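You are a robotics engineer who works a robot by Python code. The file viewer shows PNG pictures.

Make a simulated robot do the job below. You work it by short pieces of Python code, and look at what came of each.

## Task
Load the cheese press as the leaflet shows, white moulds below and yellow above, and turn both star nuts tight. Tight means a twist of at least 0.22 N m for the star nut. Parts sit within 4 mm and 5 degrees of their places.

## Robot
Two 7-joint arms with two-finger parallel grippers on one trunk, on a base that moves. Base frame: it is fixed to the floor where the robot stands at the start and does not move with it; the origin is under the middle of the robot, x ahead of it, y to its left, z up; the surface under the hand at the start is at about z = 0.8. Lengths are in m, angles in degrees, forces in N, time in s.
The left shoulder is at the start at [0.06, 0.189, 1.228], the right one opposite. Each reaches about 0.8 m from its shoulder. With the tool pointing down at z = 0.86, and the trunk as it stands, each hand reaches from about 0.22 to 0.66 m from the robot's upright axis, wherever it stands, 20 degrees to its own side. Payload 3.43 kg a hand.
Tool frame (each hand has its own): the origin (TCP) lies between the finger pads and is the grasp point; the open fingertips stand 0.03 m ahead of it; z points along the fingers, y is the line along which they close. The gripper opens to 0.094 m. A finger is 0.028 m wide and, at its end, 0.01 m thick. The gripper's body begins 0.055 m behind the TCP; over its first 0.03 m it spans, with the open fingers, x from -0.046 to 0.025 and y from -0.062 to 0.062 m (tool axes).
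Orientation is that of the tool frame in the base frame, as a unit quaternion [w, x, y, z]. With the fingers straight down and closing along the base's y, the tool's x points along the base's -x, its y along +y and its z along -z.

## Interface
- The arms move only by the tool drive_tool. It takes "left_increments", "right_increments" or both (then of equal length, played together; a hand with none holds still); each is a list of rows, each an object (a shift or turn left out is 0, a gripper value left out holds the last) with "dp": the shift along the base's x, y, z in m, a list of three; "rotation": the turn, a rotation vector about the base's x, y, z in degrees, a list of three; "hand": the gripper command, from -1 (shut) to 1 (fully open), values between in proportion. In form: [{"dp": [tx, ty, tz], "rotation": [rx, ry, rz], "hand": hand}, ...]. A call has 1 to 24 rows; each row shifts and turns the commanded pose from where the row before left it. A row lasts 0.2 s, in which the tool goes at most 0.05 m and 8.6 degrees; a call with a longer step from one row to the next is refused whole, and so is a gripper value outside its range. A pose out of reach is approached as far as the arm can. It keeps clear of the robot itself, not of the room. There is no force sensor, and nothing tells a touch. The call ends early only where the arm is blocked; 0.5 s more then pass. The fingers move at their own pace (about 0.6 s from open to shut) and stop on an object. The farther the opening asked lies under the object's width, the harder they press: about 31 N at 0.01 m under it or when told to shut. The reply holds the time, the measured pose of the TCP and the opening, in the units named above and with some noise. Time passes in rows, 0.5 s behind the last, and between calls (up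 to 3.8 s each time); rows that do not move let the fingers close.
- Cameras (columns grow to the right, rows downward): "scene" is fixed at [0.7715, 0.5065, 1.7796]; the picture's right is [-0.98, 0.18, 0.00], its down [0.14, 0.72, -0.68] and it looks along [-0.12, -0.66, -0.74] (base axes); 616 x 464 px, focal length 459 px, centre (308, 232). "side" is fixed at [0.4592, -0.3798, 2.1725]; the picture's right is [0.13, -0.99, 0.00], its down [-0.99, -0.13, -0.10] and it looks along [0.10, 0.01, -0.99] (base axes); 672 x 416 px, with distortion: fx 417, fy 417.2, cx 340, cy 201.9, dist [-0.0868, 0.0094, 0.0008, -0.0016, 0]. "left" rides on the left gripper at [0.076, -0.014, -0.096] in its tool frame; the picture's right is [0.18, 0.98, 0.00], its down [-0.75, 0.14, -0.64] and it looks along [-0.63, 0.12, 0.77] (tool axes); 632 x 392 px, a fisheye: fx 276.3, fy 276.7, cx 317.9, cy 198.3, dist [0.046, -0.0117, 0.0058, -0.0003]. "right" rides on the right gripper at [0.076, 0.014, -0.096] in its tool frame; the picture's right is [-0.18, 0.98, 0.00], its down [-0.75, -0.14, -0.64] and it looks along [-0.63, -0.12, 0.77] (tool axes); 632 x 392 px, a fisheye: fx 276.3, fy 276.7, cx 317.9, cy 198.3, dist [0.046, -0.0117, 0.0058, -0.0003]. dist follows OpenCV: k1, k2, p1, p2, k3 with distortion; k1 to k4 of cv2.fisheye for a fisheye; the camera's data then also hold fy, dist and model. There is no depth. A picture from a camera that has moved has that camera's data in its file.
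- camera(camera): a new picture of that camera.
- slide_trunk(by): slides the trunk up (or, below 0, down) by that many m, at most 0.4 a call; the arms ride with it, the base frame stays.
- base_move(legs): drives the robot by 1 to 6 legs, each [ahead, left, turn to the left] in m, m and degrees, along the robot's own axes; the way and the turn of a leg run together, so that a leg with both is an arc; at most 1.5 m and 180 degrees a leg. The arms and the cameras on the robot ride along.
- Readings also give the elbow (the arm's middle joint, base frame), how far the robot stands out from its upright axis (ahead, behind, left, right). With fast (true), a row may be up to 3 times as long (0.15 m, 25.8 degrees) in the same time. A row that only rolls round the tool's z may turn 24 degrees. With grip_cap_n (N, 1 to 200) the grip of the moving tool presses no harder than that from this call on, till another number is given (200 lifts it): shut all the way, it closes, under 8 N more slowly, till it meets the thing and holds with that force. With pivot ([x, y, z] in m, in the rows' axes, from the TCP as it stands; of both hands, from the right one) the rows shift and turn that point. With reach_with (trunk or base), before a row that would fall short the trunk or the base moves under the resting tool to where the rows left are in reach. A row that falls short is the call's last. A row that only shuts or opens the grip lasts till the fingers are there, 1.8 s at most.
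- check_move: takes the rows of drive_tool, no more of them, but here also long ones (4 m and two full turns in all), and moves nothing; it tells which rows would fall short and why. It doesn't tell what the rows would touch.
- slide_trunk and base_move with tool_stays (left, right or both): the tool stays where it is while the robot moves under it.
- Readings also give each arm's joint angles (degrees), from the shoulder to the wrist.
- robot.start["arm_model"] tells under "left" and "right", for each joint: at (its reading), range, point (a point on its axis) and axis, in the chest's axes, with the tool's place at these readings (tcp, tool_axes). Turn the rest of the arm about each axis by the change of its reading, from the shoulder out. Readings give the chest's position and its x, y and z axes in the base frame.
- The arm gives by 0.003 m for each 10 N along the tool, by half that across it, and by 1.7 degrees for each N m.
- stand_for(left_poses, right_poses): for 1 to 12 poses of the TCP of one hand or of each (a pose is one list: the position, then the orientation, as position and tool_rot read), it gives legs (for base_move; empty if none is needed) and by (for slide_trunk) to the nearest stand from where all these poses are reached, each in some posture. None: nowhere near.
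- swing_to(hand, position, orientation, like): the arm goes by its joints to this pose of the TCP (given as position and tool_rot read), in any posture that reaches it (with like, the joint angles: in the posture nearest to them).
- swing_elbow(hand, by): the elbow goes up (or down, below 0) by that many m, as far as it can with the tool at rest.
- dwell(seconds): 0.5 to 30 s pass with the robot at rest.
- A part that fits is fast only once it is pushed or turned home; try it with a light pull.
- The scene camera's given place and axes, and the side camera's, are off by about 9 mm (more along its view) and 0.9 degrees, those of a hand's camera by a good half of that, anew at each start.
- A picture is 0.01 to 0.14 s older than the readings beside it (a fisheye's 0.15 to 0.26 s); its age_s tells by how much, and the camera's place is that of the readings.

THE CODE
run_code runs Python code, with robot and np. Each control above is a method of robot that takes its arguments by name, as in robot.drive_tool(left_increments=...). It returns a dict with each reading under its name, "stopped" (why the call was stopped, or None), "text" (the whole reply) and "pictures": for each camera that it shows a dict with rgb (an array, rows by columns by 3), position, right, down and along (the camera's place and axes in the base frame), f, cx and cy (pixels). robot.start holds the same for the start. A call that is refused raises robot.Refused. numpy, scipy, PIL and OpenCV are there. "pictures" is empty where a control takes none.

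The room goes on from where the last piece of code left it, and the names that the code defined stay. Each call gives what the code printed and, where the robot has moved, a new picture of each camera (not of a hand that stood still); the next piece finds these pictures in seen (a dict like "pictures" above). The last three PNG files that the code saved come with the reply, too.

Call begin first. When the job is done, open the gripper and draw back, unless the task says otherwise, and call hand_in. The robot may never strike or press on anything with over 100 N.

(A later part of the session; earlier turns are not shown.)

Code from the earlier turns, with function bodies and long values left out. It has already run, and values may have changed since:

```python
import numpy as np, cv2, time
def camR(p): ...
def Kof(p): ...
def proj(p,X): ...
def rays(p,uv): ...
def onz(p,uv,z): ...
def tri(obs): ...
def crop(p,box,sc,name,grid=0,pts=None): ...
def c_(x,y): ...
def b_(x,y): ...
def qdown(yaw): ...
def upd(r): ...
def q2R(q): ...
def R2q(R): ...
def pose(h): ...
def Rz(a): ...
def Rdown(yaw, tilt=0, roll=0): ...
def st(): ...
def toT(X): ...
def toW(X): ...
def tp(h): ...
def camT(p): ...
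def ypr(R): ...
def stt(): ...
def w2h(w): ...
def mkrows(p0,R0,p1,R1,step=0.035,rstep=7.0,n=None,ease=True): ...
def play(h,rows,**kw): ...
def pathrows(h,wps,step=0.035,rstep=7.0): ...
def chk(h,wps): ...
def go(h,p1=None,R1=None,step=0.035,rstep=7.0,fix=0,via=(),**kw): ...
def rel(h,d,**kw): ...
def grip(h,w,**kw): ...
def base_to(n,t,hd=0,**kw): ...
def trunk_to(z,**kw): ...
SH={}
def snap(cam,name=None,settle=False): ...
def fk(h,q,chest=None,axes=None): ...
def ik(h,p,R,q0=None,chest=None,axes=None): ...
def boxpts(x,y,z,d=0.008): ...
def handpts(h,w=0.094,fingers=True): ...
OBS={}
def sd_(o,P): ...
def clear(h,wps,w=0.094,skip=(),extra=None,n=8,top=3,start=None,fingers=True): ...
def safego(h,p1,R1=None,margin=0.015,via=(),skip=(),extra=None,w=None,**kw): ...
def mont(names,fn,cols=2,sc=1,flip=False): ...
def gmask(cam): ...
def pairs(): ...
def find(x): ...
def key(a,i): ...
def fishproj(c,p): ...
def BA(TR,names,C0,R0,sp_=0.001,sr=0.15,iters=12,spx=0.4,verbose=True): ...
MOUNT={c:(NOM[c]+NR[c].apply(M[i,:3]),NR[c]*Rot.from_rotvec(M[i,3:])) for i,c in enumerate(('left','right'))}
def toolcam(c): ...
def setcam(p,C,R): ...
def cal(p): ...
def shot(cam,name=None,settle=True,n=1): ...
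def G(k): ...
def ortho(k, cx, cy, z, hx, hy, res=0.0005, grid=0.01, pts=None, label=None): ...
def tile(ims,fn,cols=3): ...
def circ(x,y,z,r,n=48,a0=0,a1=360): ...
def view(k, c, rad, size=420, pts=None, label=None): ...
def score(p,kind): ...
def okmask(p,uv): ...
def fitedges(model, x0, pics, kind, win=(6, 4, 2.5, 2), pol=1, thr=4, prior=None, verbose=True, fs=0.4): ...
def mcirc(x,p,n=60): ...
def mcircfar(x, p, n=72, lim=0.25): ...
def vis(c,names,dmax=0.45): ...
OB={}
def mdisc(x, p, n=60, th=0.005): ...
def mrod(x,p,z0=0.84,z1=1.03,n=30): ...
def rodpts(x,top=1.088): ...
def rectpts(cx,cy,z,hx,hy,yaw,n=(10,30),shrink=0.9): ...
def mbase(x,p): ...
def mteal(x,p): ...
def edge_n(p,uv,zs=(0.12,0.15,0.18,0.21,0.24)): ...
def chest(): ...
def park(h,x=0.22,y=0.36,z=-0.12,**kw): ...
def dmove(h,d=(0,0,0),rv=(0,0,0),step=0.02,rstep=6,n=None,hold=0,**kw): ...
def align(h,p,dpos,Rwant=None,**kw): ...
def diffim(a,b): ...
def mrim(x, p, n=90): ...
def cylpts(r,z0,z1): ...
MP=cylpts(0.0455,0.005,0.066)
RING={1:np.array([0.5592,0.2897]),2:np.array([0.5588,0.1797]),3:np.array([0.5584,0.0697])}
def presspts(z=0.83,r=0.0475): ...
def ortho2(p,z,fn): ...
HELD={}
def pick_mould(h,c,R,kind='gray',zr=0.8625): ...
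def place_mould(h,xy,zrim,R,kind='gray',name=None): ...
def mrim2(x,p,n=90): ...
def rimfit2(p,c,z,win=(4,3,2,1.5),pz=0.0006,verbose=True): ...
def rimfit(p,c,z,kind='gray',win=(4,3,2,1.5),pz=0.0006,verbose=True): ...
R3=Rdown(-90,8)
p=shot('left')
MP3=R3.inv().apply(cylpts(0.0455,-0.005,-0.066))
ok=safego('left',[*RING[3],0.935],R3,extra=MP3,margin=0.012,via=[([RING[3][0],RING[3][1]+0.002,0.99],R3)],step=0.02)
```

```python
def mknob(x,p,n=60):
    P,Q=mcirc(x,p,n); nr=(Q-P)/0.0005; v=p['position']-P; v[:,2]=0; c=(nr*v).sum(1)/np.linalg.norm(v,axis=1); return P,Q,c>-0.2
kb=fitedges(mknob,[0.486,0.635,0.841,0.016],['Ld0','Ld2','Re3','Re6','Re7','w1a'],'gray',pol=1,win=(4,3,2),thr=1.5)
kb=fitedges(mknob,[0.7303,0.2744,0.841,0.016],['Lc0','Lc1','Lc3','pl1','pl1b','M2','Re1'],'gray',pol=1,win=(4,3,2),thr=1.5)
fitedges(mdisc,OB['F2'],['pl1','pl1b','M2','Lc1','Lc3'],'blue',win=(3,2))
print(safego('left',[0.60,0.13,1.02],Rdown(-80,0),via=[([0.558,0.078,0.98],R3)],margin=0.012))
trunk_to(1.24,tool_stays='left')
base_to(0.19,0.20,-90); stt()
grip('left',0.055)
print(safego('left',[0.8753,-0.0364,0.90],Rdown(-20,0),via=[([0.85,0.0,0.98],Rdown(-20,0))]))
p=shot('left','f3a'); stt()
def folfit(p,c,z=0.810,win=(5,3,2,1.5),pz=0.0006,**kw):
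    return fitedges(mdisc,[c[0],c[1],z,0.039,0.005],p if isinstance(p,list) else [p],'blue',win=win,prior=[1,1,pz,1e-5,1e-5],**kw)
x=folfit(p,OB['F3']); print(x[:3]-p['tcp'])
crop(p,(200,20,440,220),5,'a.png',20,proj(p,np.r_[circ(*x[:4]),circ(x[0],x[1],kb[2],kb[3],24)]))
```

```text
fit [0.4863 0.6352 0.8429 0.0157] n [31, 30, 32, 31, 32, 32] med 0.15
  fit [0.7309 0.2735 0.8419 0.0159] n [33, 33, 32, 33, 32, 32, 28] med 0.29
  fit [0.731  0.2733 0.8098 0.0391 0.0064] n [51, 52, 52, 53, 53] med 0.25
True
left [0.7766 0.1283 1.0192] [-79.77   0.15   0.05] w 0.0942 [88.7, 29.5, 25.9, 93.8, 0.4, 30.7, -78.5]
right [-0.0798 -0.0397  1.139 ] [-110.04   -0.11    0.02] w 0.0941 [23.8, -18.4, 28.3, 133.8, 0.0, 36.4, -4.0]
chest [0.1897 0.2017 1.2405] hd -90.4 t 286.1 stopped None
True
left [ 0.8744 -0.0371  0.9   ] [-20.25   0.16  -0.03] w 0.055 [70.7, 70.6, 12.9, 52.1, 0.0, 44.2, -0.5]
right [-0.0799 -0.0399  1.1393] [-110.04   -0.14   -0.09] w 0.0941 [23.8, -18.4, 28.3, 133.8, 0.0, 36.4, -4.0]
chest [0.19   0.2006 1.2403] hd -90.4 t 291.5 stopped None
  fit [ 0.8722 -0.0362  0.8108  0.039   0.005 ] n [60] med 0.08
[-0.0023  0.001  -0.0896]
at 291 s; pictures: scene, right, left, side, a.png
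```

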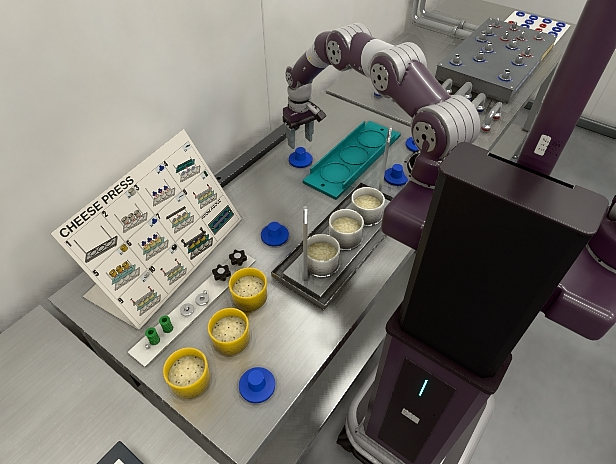

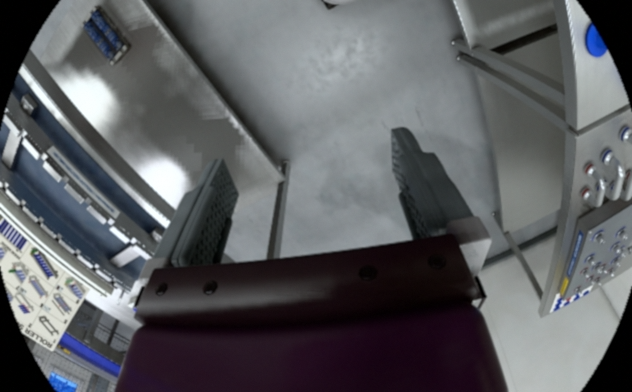

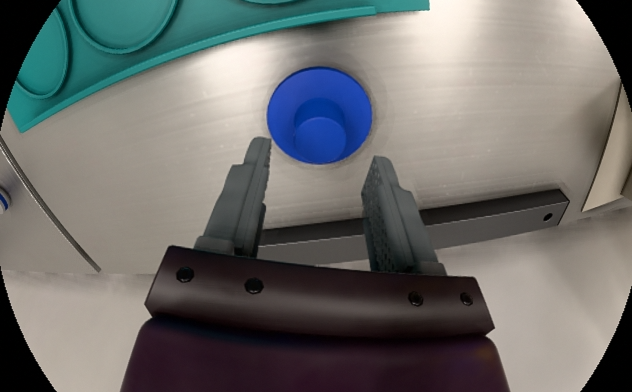

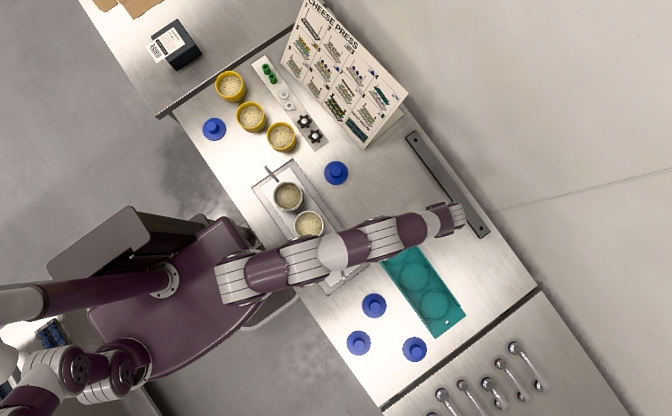

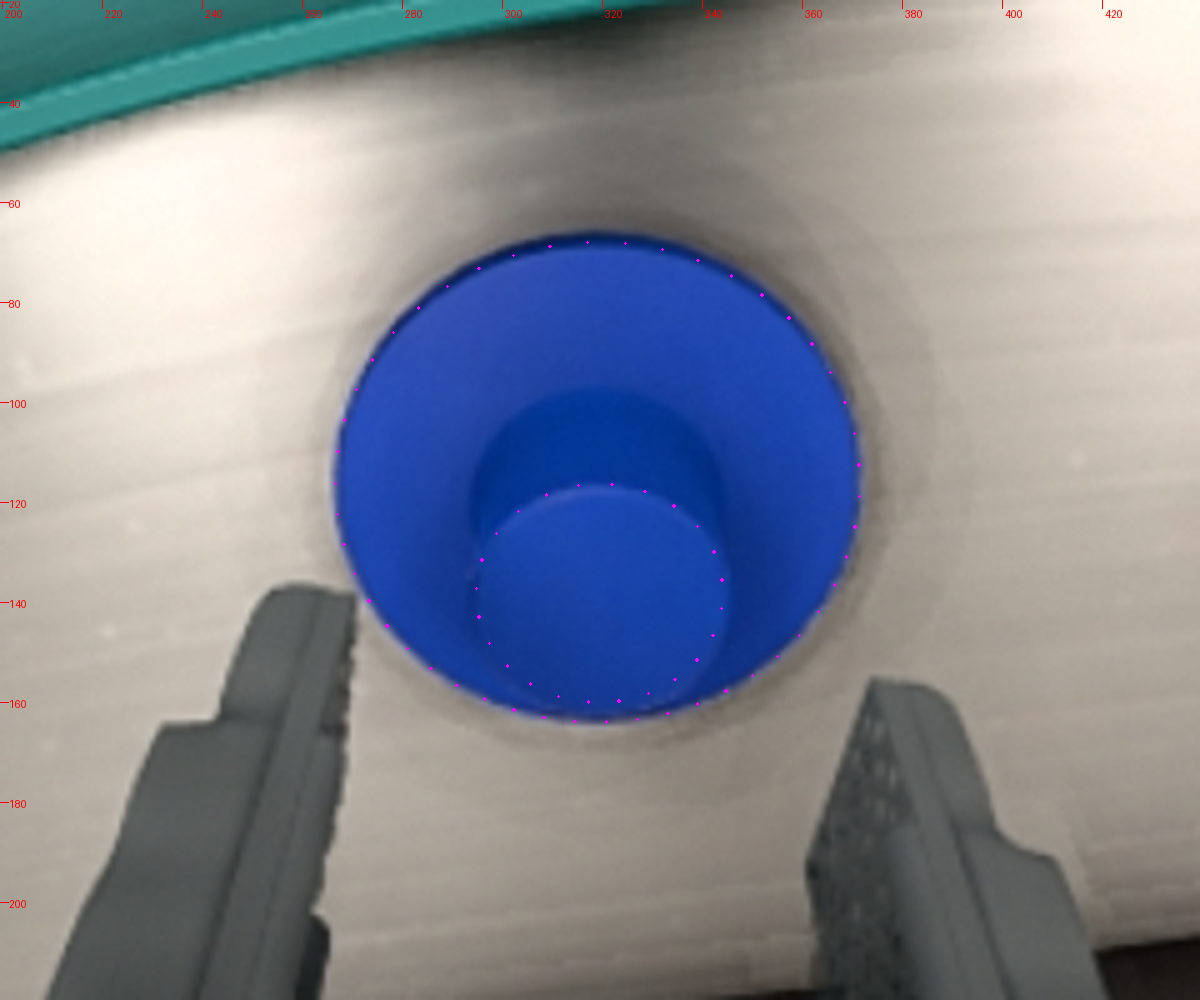

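```python
def dynmask(c,w):
    m=np.full((392,632),255,np.uint8); tc=toolcam(c)
    body=[(112,392),(140,312),(162,240),(480,270),(497,325),(515,392)] if c=='left' else [(108,392),(130,312),(148,262),(458,229),(486,295),(512,392)]
    cv2.fillPoly(m,[np.array(body)],0)
    for g in(1,-1):
        for ys,zs in(((w/2-0.0003,w/2+0.0105),(0.0,0.030)),((w/2-0.0003,w/2+0.018),(-0.06,0.008))):
            uv=proj(tc,boxpts((-0.0145,0.0145),tuple(sorted((g*ys[0],g*ys[1]))),zs,0.005))
            cv2.fillConvexPoly(m,cv2.convexHull(uv.round().astype(np.int32)),0)
        uv=proj(tc,boxpts((-0.015,0.016),tuple(sorted((g*(w/2),g*(w/2+0.022)))),(-0.07,-0.04),0.005)); cv2.fillConvexPoly(m,cv2.convexHull(uv.round().astype(np.int32)),0)
    yy,xx=np.mgrid[:392,:632]; m[np.hypot(xx-318,yy-198)>310]=0
    return cv2.erode(m,np.ones((3,3),np.uint8))
_shot=shot
def shot(cam,name=None,settle=True,n=1):
    p=_shot(cam,name,settle,n)
    if cam in MOUNT: p['mask']=dynmask(cam,p['w'])
    return p
def pick_fol(h,c,R):
    p=shot(h); x=folfit(p,c,win=(7,5,3,2,1.5)); d=x[:3]-p['tcp']
    if np.hypot(*(x[:2]-c[:2]))>0.006: print('moved?',x); crop(p,(0,0,632,392),2,'a.png',40); return False
    align(h,p,[d[0],d[1],d[2]+0.066],R,step=0.015)
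    p=shot(h); x=folfit(p,x); d=x[:3]-p['tcp']; print(' off',d)
    if np.hypot(*d[:2])>0.004: crop(p,(0,0,632,392),2,'a.png',40); return False
    dmove(h,[d[0],d[1],d[2]+0.039],step=0.01)
    w=grip(h,0,grip_cap_n=20); print(' width',w)
    p=shot(h); x=folfit(p,x,win=(3,2,1.5)); g=p['R'].inv().apply(x[:3]-p['tcp']); print(' held',g)
    HELD[h]=dict(g=g,R=p['R'],pic=p)
    if not 0.029<w<0.038: return False
    dmove(h,[0,0,0.02],step=0.008); dmove(h,[0,0,0.10])
    q=shot(h); c2=q['tcp']+q['R'].apply(g); x2=folfit(q,c2,c2[2],win=(3,2,1.5)); print(' held',q['R'].inv().apply(x2[:3]-q['tcp']))
    tile([crop(a,(210,60,430,250),3,None,pts=proj(a,circ(*b[:4]))) for a,b in((p,x),(q,x2))],'a.png',2)
    return True
ok=pick_fol('left',x,Rdown(-20,0)); print(ok)
FP=cylpts(0.039,0.039,0.049)
if ok:
    del OBS['F3'],OBS['F3d']
    ok=safego('left',[0.745,0.13,1.0],Rdown(-90),extra=FP); print(ok)
if ok:
    base_to(0.01,0.20,-90); trunk_to(1.20,tool_stays='left')
    ok=safego('left',[*RING[3],0.965],Rdown(-90),extra=FP,margin=0.012,via=[([RING[3][0],0.08,0.99],Rdown(-90))],step=0.02); print(ok); stt()
    p=shot('left','f3b'); crop(p,(190,30,450,260),4,'b.png',20,proj(p,circ(*OB['M3'][:3],0.042)))
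```

```text
fit [ 0.8722 -0.0363  0.8107  0.039   0.005 ] n [58] med 0.09
  fit [ 0.8729 -0.0362  0.8115  0.039   0.005 ] n [46] med 0.1
 off [-0.0001  0.0004 -0.0651]
 width 0.0328
  fit [ 0.8731 -0.0353  0.8105  0.039   0.005 ] n [31] med 0.06
 held [ 0.0003 -0.0002  0.0391]
  fit [ 0.8717 -0.0363  0.9309  0.039   0.005 ] n [31] med 0.06
 held [ 0.0005 -0.0003  0.039 ]
True
True
True
left [0.5598 0.0679 0.9649] [-90.04  -0.11   0.04] w 0.0328 [79.4, 26.1, 31.5, 97.3, -0.3, 25.0, -78.8]
right [-0.262  -0.0393  1.0983] [-110.16   -0.14   -0.09] w 0.0941 [23.6, -18.7, 29.2, 133.5, 0.0, 36.0, -3.8]
chest [0.0082 0.1997 1.2008] hd -90.4 t 307.8 stopped None
at 308 s; pictures: scene, right, left, side, a.png, b.png
```

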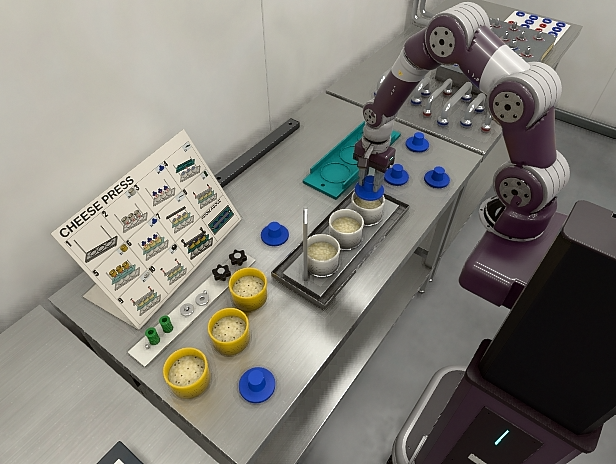

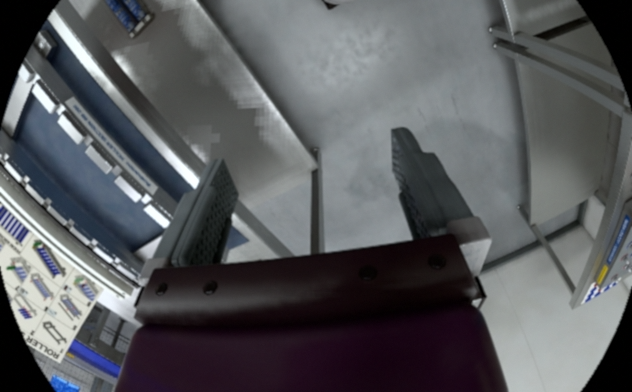

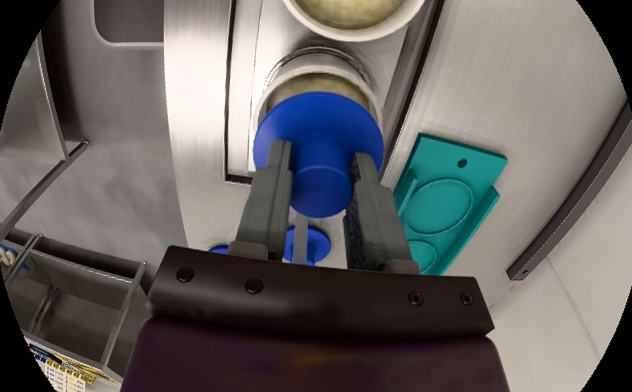

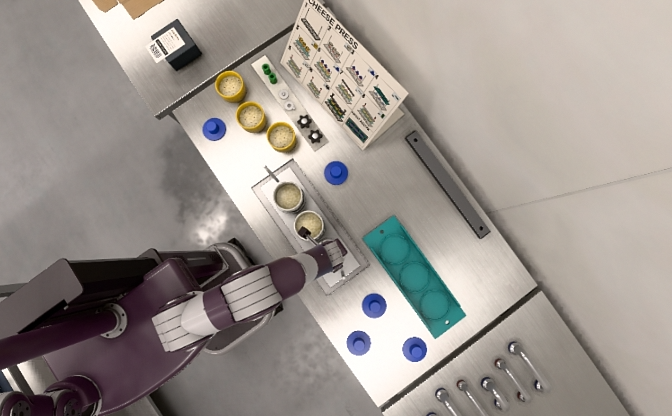

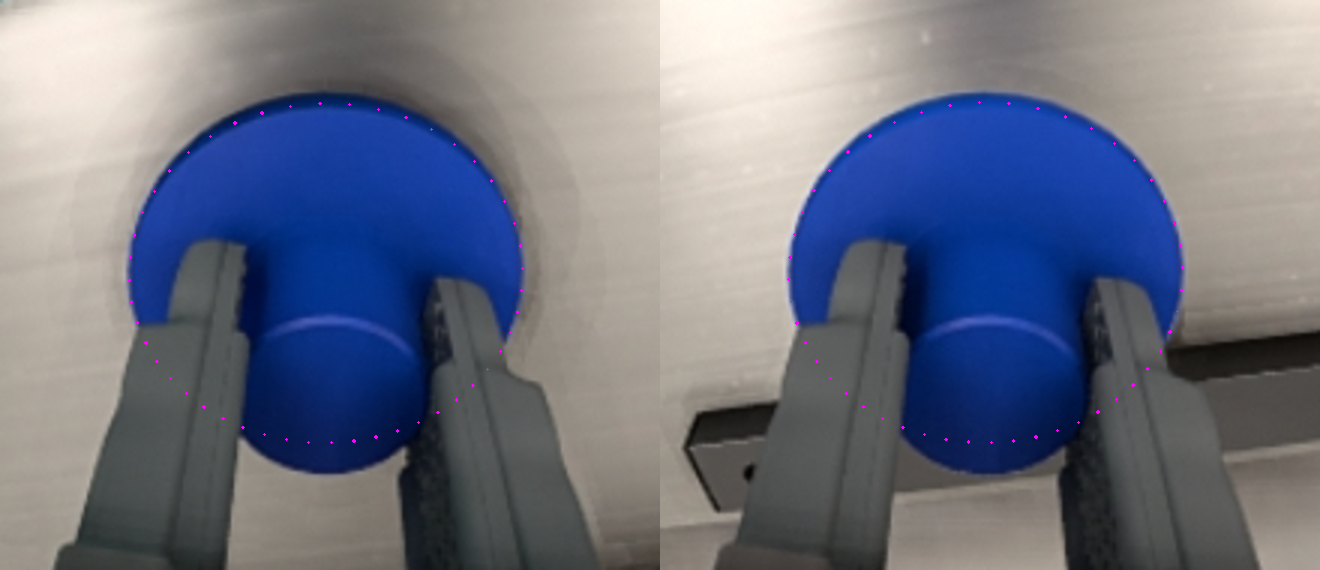

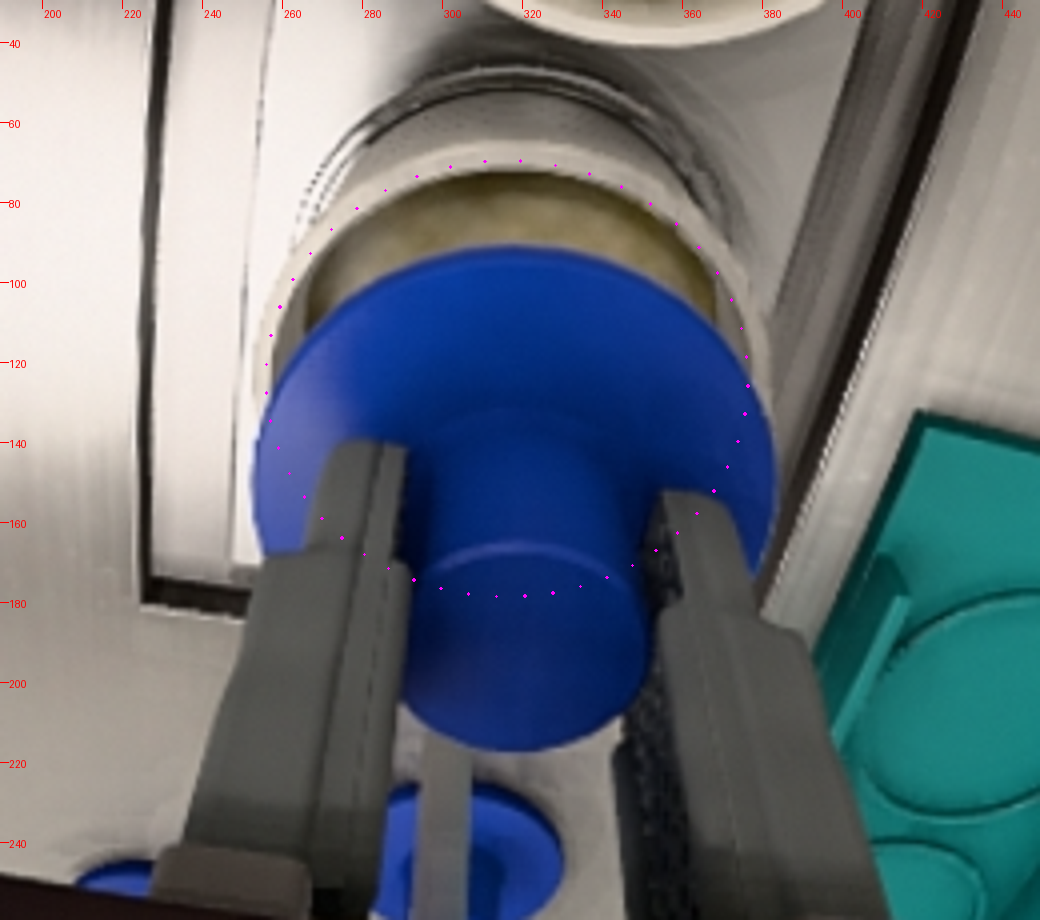

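```python
def nearrim(p,c,z,kind,verbose=True):
    q=dict(p); b=(score(p,'blue')>15).astype(np.uint8); q['mask']=p['mask']*(cv2.dilate(b,np.ones((3,3),np.uint8))==0)
    def m(x,p,n=140):
        P=circ(x[0],x[1],z,0.0414,n); Q=circ(x[0],x[1],z,0.0409,n); nr=(P-Q)/0.0005; v=p['position']-P; v[:,2]=0; cc=(nr*v).sum(1)/np.linalg.norm(v,axis=1)
        return P,Q,cc>0.1
    return fitedges(m,[c[0],c[1]],[q],kind,pol=1,win=(4,3,2,1.5),thr=2,verbose=verbose)
def place_fol(h,c,zrim,R,kind='gray',name=None):
    g=HELD[h]['g']; c=np.array(c[:2],float)
    for dz in(0.026,0.014):
        p=shot(h); x=nearrim(p,c,zrim,kind); f=p['tcp']+p['R'].apply(g); d=np.r_[x,zrim]-f; print(' d',d,ypr(p['R']))
        if np.hypot(*d[:2])>0.006 or np.hypot(*(x-c))>0.004: crop(p,(190,30,450,260),4,'a.png',20,proj(p,circ(*x,zrim,0.0414))); return False
        align(h,p,[d[0],d[1],d[2]+dz],R if dz>0.02 else None,step=0.012)
    p0=shot(h); z0=(p0['tcp']+p0['R'].apply(g))[2]; print(' z',z0)
    dmove(h,[0,0,-0.014-0.013],step=0.006)
    p=shot(h); print(' z',(p['tcp']+p['R'].apply(g))[2]-zrim)
    dmove(h,[0,0,-0.005],step=0.002)
    pa=shot(h); za=(pa['tcp']+pa['R'].apply(g))[2]-zrim; print(' z',za)
    if za>-0.012: crop(pa,(190,30,450,260),4,'a.png',20); return False
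    grip(h,0.044); pb=shot(h)
    dmove(h,[0,0,0.05],step=0.012)
    p=shot(h); k=fitedges(mknob,[c[0],c[1],zrim+0.016,0.016],[p],'gray',pol=1,win=(4,3,2),thr=1,prior=[1,1,0.003,1e-5])
    tile([crop(q,(210,40,430,240),2.8,None) for q in(p0,pa,pb)]+[crop(p,(210,30,430,230),2.8,None,pts=proj(p,np.r_[circ(*k,20)]))],'a.png',2)
    if name: OBS[name]=('cyl',c[0],c[1],0.017,0.8,zrim+0.017); SH[name]=p
    return True
print(place_fol('left',OB['M3'],0.8905,Rdown(-90),name='K3'))
```

```text
fit [0.5583 0.07  ] n [42] med 0.26
 d [-0.001   0.0007 -0.0353] [-90.0627  -0.1234   0.0111]
  fit [0.5578 0.0699] n [42] med 0.2
 d [ 0.0002  0.0002 -0.0265] [-90.1646  -0.0446  -0.0082]
 z 0.9032012071241535
 z -0.013939213816708151
 z -0.01571695173913501
  fit [0.5584 0.0687 0.9037 0.016 ] n [31] med 0.18
True
at 318 s; pictures: scene, left, side, a.png
```

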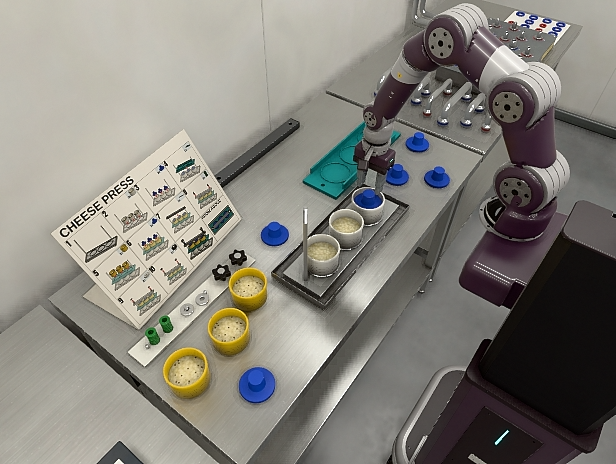

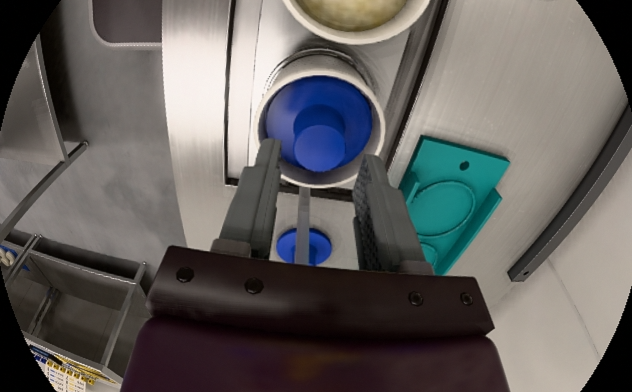

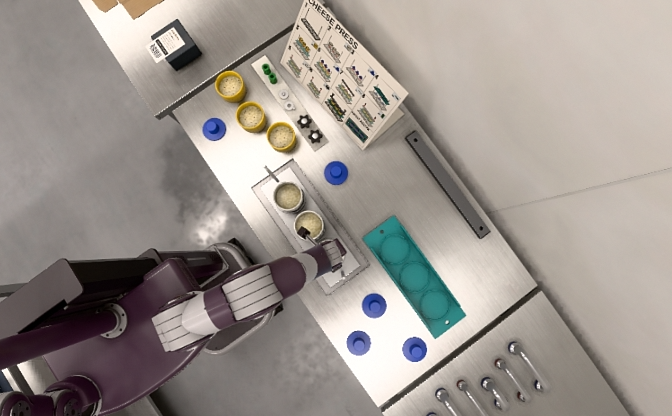

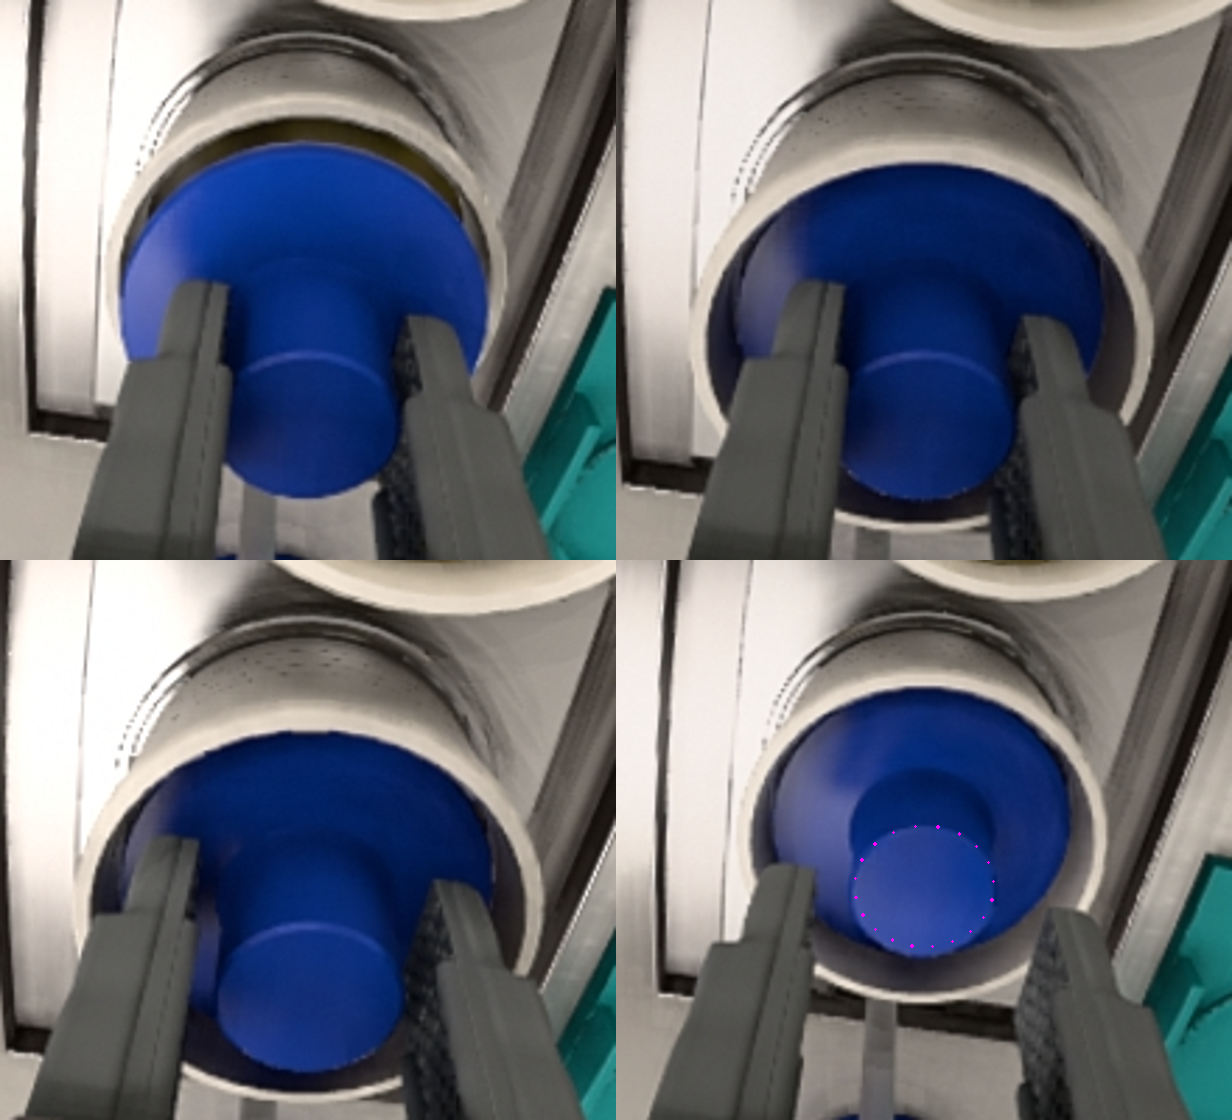

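```python
import inspect
def place_fol(h,c,zrim,R,kind='gray',name=None):
    g=HELD[h]['g']; c=np.array(c[:2],float)
    for dz in(0.026,0.014):
        p=shot(h); x=nearrim(p,c,zrim,kind); f=p['tcp']+p['R'].apply(g); d=np.r_[x,zrim]-f; print(' d',d,ypr(p['R']))
        if np.hypot(*d[:2])>0.006 or np.hypot(*(x-c))>0.004: crop(p,(190,30,450,260),4,'a.png',20,proj(p,circ(*x,zrim,0.0414))); return False
        align(h,p,[d[0],d[1],d[2]+dz],R if dz>0.02 else None,step=0.012)
    p0=shot(h); z0=(p0['tcp']+p0['R'].apply(g))[2]; print(' z',z0-zrim)
    dmove(h,[0,0,-0.014-0.013],step=0.006)
    dmove(h,[0,0,-0.0035],step=0.002)
    pa=shot(h); za=(pa['tcp']+pa['R'].apply(g))[2]-zrim; print(' z',za)
    if za>-0.012: crop(pa,(190,30,450,260),4,'a.png',20); return False
    grip(h,0.044); pb=shot(h)
    dmove(h,[0,0,0.05],step=0.012)
    p=shot(h); k=fitedges(mknob,[c[0],c[1],zrim+0.017,0.016],[p],'gray',pol=1,win=(4,3,2),thr=1,prior=[1,1,0.001,1e-5])
    tile([crop(q,(210,40,430,240),2.8,None) for q in(p0,pa,pb)]+[crop(p,(210,30,430,230),2.8,None,pts=proj(p,np.r_[circ(*k,20)]))],'a.png',2)
    if name: OBS[name]=('cyl',c[0],c[1],0.017,0.8,zrim+0.017); SH[name]=p
    return True
ok=safego('left',[0.60,0.16,1.0],Rdown(-40),via=[([0.558,0.085,0.985],Rdown(-90)),([0.565,0.16,1.0],Rdown(-90))],margin=0.012); print(ok)
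if ok:
    base_to(0.06,0.25,-90); grip('left',0.055); stt()
    ok=safego('left',[0.731,0.2733,0.90],Rdown(20),via=[([0.725,0.24,0.98],Rdown(10))]); print(ok)
if ok: ok=pick_fol('left',OB['F2'],Rdown(20)); print(ok)
if ok:
    del OBS['F2'],OBS['F2d']
    ok=safego('left',[*RING[1],0.965],Rdown(90),extra=FP,margin=0.012,via=[([0.68,0.25,0.99],Rdown(90)),([0.575,0.275,0.985],Rdown(90))],step=0.025); print(ok); stt()
if ok: print(place_fol('left',RING[1],0.8905,Rdown(90),name='K1'))
```

```text
True
left [0.6523 0.2099 0.9996] [-39.76  -0.33  -0.15] w 0.0551 [93.3, 27.8, 26.3, 90.9, -0.1, 35.4, -42.5]
right [-0.2117  0.0116  1.0988] [-110.16   -0.14   -0.09] w 0.0941 [23.7, -18.7, 29.2, 133.5, 0.0, 36.1, -3.9]
chest [0.0586 0.2502 1.2009] hd -90.6 t 324.6 stopped None
True
  fit [0.7306 0.2733 0.811  0.039  0.005 ] n [57] med 0.07
  fit [0.7306 0.2725 0.8112 0.039  0.005 ] n [46] med 0.11
 off [ 0.0007  0.0004 -0.0657]
 width 0.0327
  fit [0.7314 0.2724 0.8113 0.039  0.005 ] n [31] med 0.07
 held [-0.0002 -0.0001  0.0391]
  fit [0.7298 0.2715 0.9304 0.039  0.005 ] n [31] med 0.06
 held [-0.0001 -0.0001  0.0392]
True
True
left [0.5589 0.291  0.9639] [89.92  0.06 -0.15] w 0.0327 [108.3, 19.3, 36.4, 104.6, -0.4, 19.6, 72.6]
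right [-0.2119  0.0121  1.0988] [-110.16   -0.11    0.02] w 0.0941 [23.7, -18.7, 29.2, 133.5, 0.0, 36.1, -3.9]
chest [0.0601 0.2514 1.2012] hd -90.6 t 341.1 stopped None
  fit [0.5592 0.2907] n [44] med 0.28
 d [-0.0003  0.0002 -0.0346] [89.9934  0.031  -0.0165]
  fit [0.5597 0.29  ] n [43] med 0.26
 d [ 0.0001 -0.0006 -0.0266] [89.9741  0.0769  0.0422]
 z 0.013924356663357229
 z -0.014621904087769866
  fit [0.5593 0.2917 0.9041 0.016 ] n [29] med 0.16
True
at 350 s; pictures: scene, right, left, side, a.png
```

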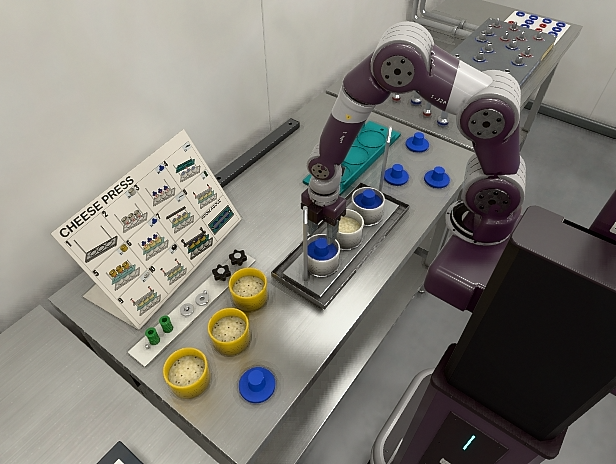

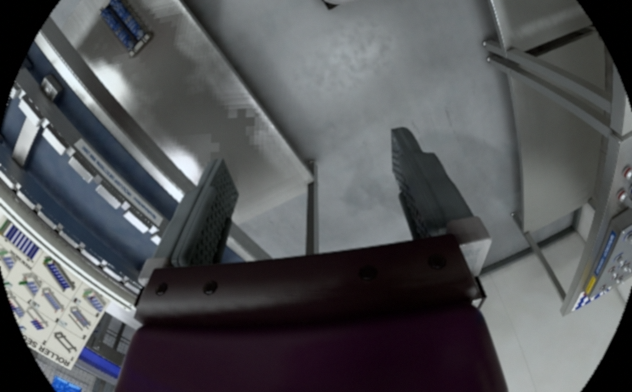

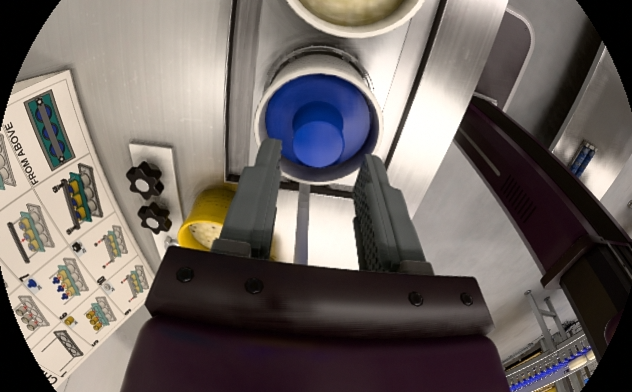

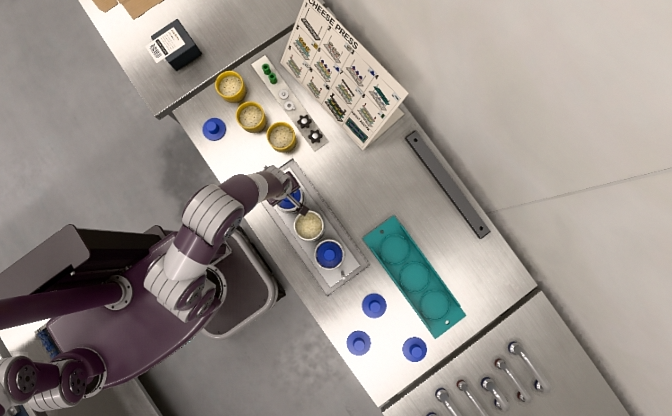

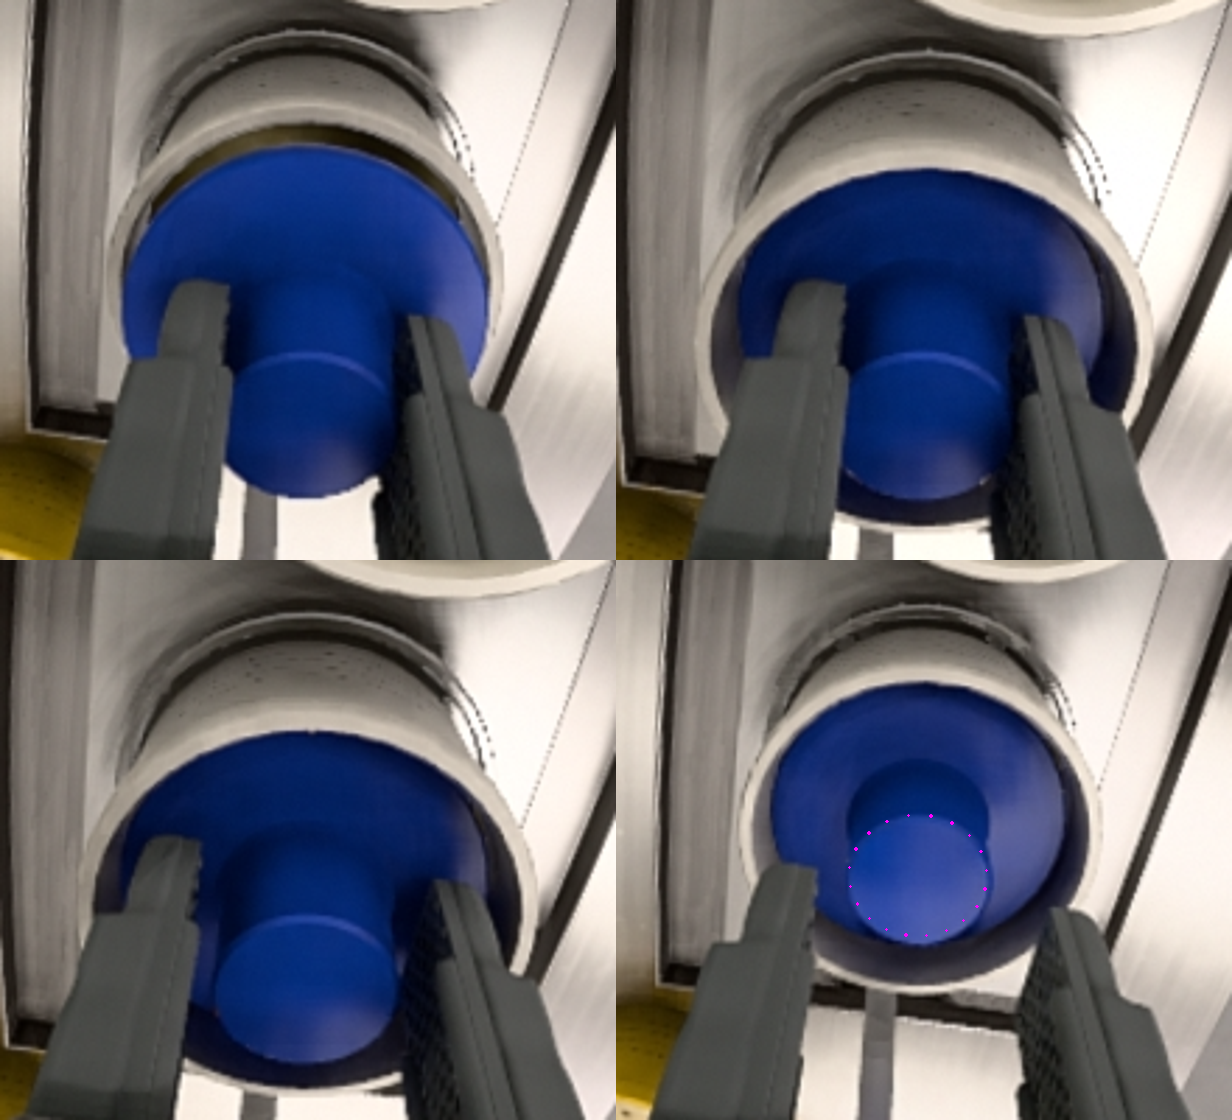

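```python
ok=safego('left',[0.50,0.17,1.0],Rdown(0),via=[([0.555,0.275,0.99],Rdown(90)),([0.54,0.19,1.0],Rdown(90))],margin=0.012); print(ok)
if ok:
    base_to(0.01,0.25,-90); stt()
    ok=safego('left',[0.45,0.12,1.0],Rdown(0)); print(ok)
if ok:
    base_to(0.01,0.05,-90); grip('left',0.055); stt()
    ok=safego('left',[0.5776,-0.1493,0.90],Rdown(-10),via=[([0.47,-0.14,0.98],Rdown(-10))]); print(ok)
if ok: ok=pick_fol('left',OB['F4'],Rdown(-10)); print(ok)
if ok:
    del OBS['F4'],OBS['F4d']
    ok=safego('left',[0.45,-0.06,1.0],Rdown(0),extra=FP,via=[([0.47,-0.13,1.0],Rdown(0))]); print(ok)
if ok:
    base_to(0.01,0.25,-90); stt()
    ok=safego('left',[*RING[2],0.965],Rdown(-80),extra=FP,margin=0.008,via=[([0.53,0.18,0.99],Rdown(-80))],step=0.025); print(ok); stt()
if ok: print(place_fol('left',RING[2],0.8905,Rdown(-80),name='K2'))
```

```text
True
left [0.4509 0.1678 0.9996] [0.33 0.11 0.05] w 0.0437 [85.8, 3.9, 38.3, 121.0, -0.6, 16.6, 5.4]
right [-0.2612  0.0108  1.0985] [-110.16   -0.11    0.02] w 0.0941 [23.7, -18.7, 29.2, 133.5, 0.0, 36.1, -3.9]
chest [0.0094 0.2498 1.2014] hd -90.4 t 356.2 stopped None
True
left [ 0.4519 -0.0778  1.0012] [-0.29  0.12  0.3 ] w 0.0548 [75.2, 5.0, 37.7, 119.5, -0.9, 17.8, 15.8]
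right [-0.2602 -0.1881  1.0988] [-110.04   -0.11    0.02] w 0.0941 [23.7, -18.7, 29.2, 133.5, 0.0, 36.1, -3.9]
chest [0.0103 0.0512 1.2016] hd -90.3 t 359.8 stopped None
True
  fit [ 0.5764 -0.1484  0.8111  0.039   0.005 ] n [57] med 0.06
  fit [ 0.5765 -0.1494  0.8114  0.039   0.005 ] n [45] med 0.08
 off [ 0.0006  0.     -0.0659]
 width 0.0329
  fit [ 0.5763 -0.1491  0.811   0.039   0.005 ] n [31] med 0.07
 held [-0.0003 -0.0001  0.0397]
  fit [ 0.5769 -0.1497  0.9308  0.039   0.005 ] n [31] med 0.05
 held [-0.0002 -0.0002  0.0395]
True
True
left [0.4485 0.1469 0.9996] [ 0.12  0.03 -0.36] w 0.0329 [78.6, 3.6, 39.1, 120.3, -0.3, 16.9, 12.0]
right [-0.2601  0.0155  1.0993] [-110.04    0.14    0.09] w 0.0941 [23.4, -18.3, 29.3, 133.1, -0.1, 36.1, -3.6]
chest [0.0093 0.2595 1.2016] hd -90.2 t 374.0 stopped None
True
left [0.5611 0.1766 0.9645] [-79.67   0.36   0.2 ] w 0.0329 [87.8, 24.0, 33.8, 97.6, 0.4, 24.2, -77.7]
right [-0.2604  0.0111  1.0991] [-110.04   -0.14   -0.09] w 0.0941 [23.7, -18.7, 29.2, 133.5, 0.0, 36.1, -3.9]
chest [0.0097 0.2513 1.202 ] hd -90.2 t 377.7 stopped None
  fit [0.5585 0.179 ] n [43] med 0.23
 d [-0.0026  0.0033 -0.0346] [-80.1708   0.1662   0.1949]
  fit [0.5576 0.1777] n [43] med 0.21
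 d [-0.0004 -0.0006 -0.0258] [-79.7459   0.1651   0.1557]
 z 0.014284543097775493
 z -0.015062271385259285
  fit [0.558  0.1773 0.907  0.016 ] n [30] med 0.2
True
at 388 s; pictures: scene, right, left, side, a.png
```

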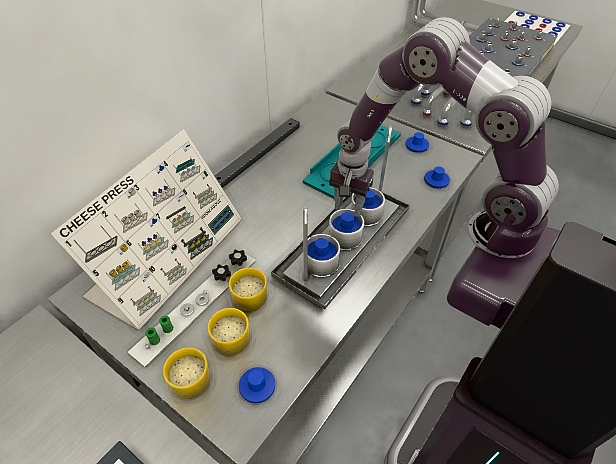

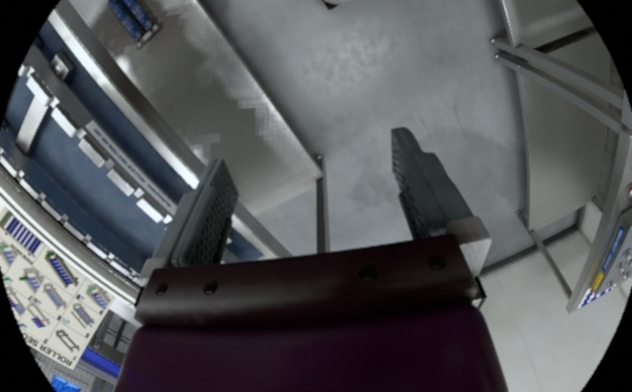

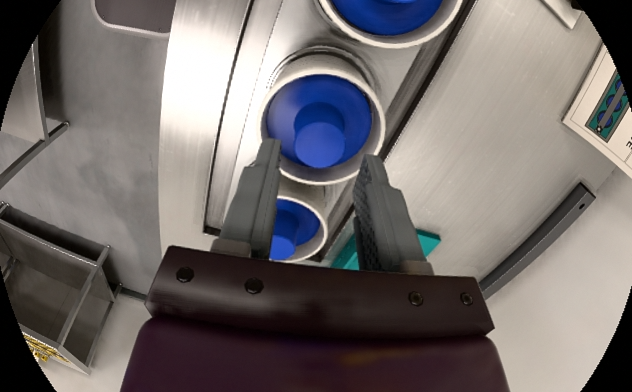

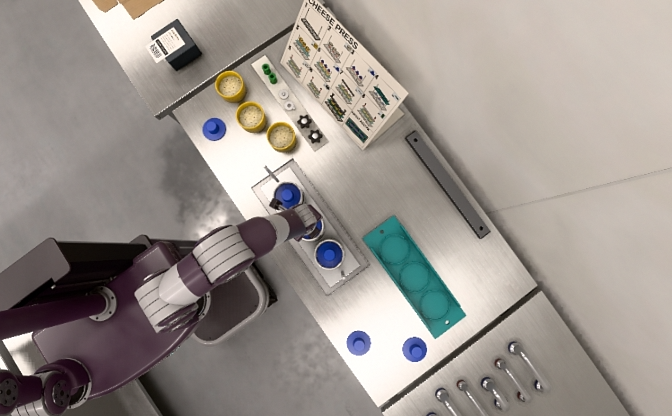

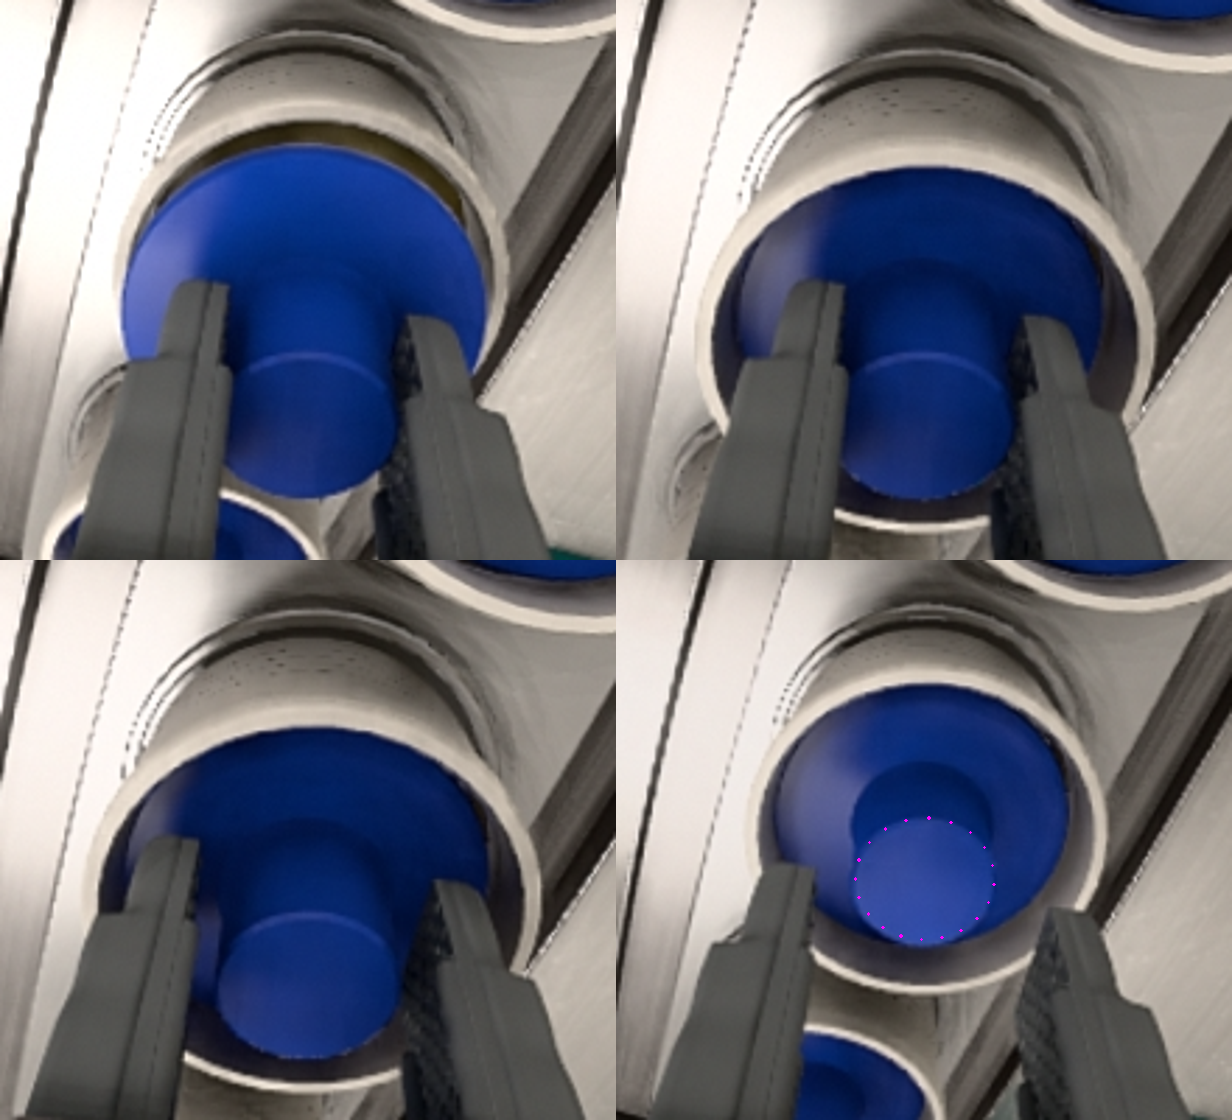

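```python
_base_to=base_to
def base_to(n,t,hd=0,**kw):
    _base_to(n,t,hd,**kw); upd(robot.dwell(seconds=1.5))
print(safego('left',[0.46,0.18,1.08],Rdown(-60),via=[([0.55,0.178,1.02],None)],margin=0.008))
trunk_to(1.34); print(park('left',x=0.24,y=0.30,z=-0.12)); stt()
base_to(0.04,0.20,0); base_to(0.12,0.02,0); stt()
grip('right',0.0)
print(safego('right',[0.60,-0.15,1.0],Rdown(0,0),via=[([0.5,-0.17,1.15],Rdown(0))]))
p=shot('right','t1'); stt()
crop(p,(240,100,400,270),6,'a.png',10)
print(safego('right',[0.70,-0.15,0.93],Rdown(-70,0)))
grip('right',0.05)
p=shot('right','t2'); stt()
```

```text
True
True
left [0.305  0.0117 1.2234] [-69.91   0.04  -0.16] w 0.0439 [31.3, -10.2, 24.9, 135.7, 0.6, 29.7, -11.6]
right [-0.2605  0.011   1.2382] [-110.04   -0.11    0.02] w 0.0941 [23.6, -18.6, 30.0, 133.4, 0.0, 35.4, -3.9]
chest [0.008  0.2517 1.3454] hd -90.2 t 394.4 stopped None
left [0.362  0.315  1.2226] [20.04 -0.   -0.47] w 0.0439 [31.4, -10.2, 24.8, 135.7, 0.8, 29.7, -11.8]
right [ 0.3638 -0.2508  1.2377] [-19.84  -0.06   0.1 ] w 0.0941 [23.6, -18.6, 30.0, 133.4, 0.0, 35.4, -3.9]
chest [0.1227 0.0185 1.3446] hd -0.3 t 404.5 stopped None
True
left [0.3632 0.3142 1.2214] [20.04 -0.   -0.47] w 0.0439 [31.5, -11.0, 26.5, 135.0, 0.8, 29.6, -11.9]
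right [ 0.5995 -0.1505  0.9989] [-0.13 -0.41  0.07] w 0.0 [-2.9, 50.7, 28.3, 79.1, 0.1, 22.1, 2.8]
chest [0.1247 0.0192 1.346 ] hd -0.3 t 410.4 stopped None
True
left [0.3631 0.3142 1.2214] [20.04 -0.   -0.47] w 0.0439 [31.5, -11.1, 26.5, 135.0, 0.8, 29.6, -12.0]
right [ 0.7008 -0.1491  0.9324] [-69.81   0.23  -0.28] w 0.0505 [-2.5, 83.5, 11.1, 43.9, -0.3, 41.6, 72.5]
chest [0.125  0.0192 1.346 ] hd -0.3 t 414.4 stopped None
at 414 s; pictures: scene, right, left, side, a.png
```

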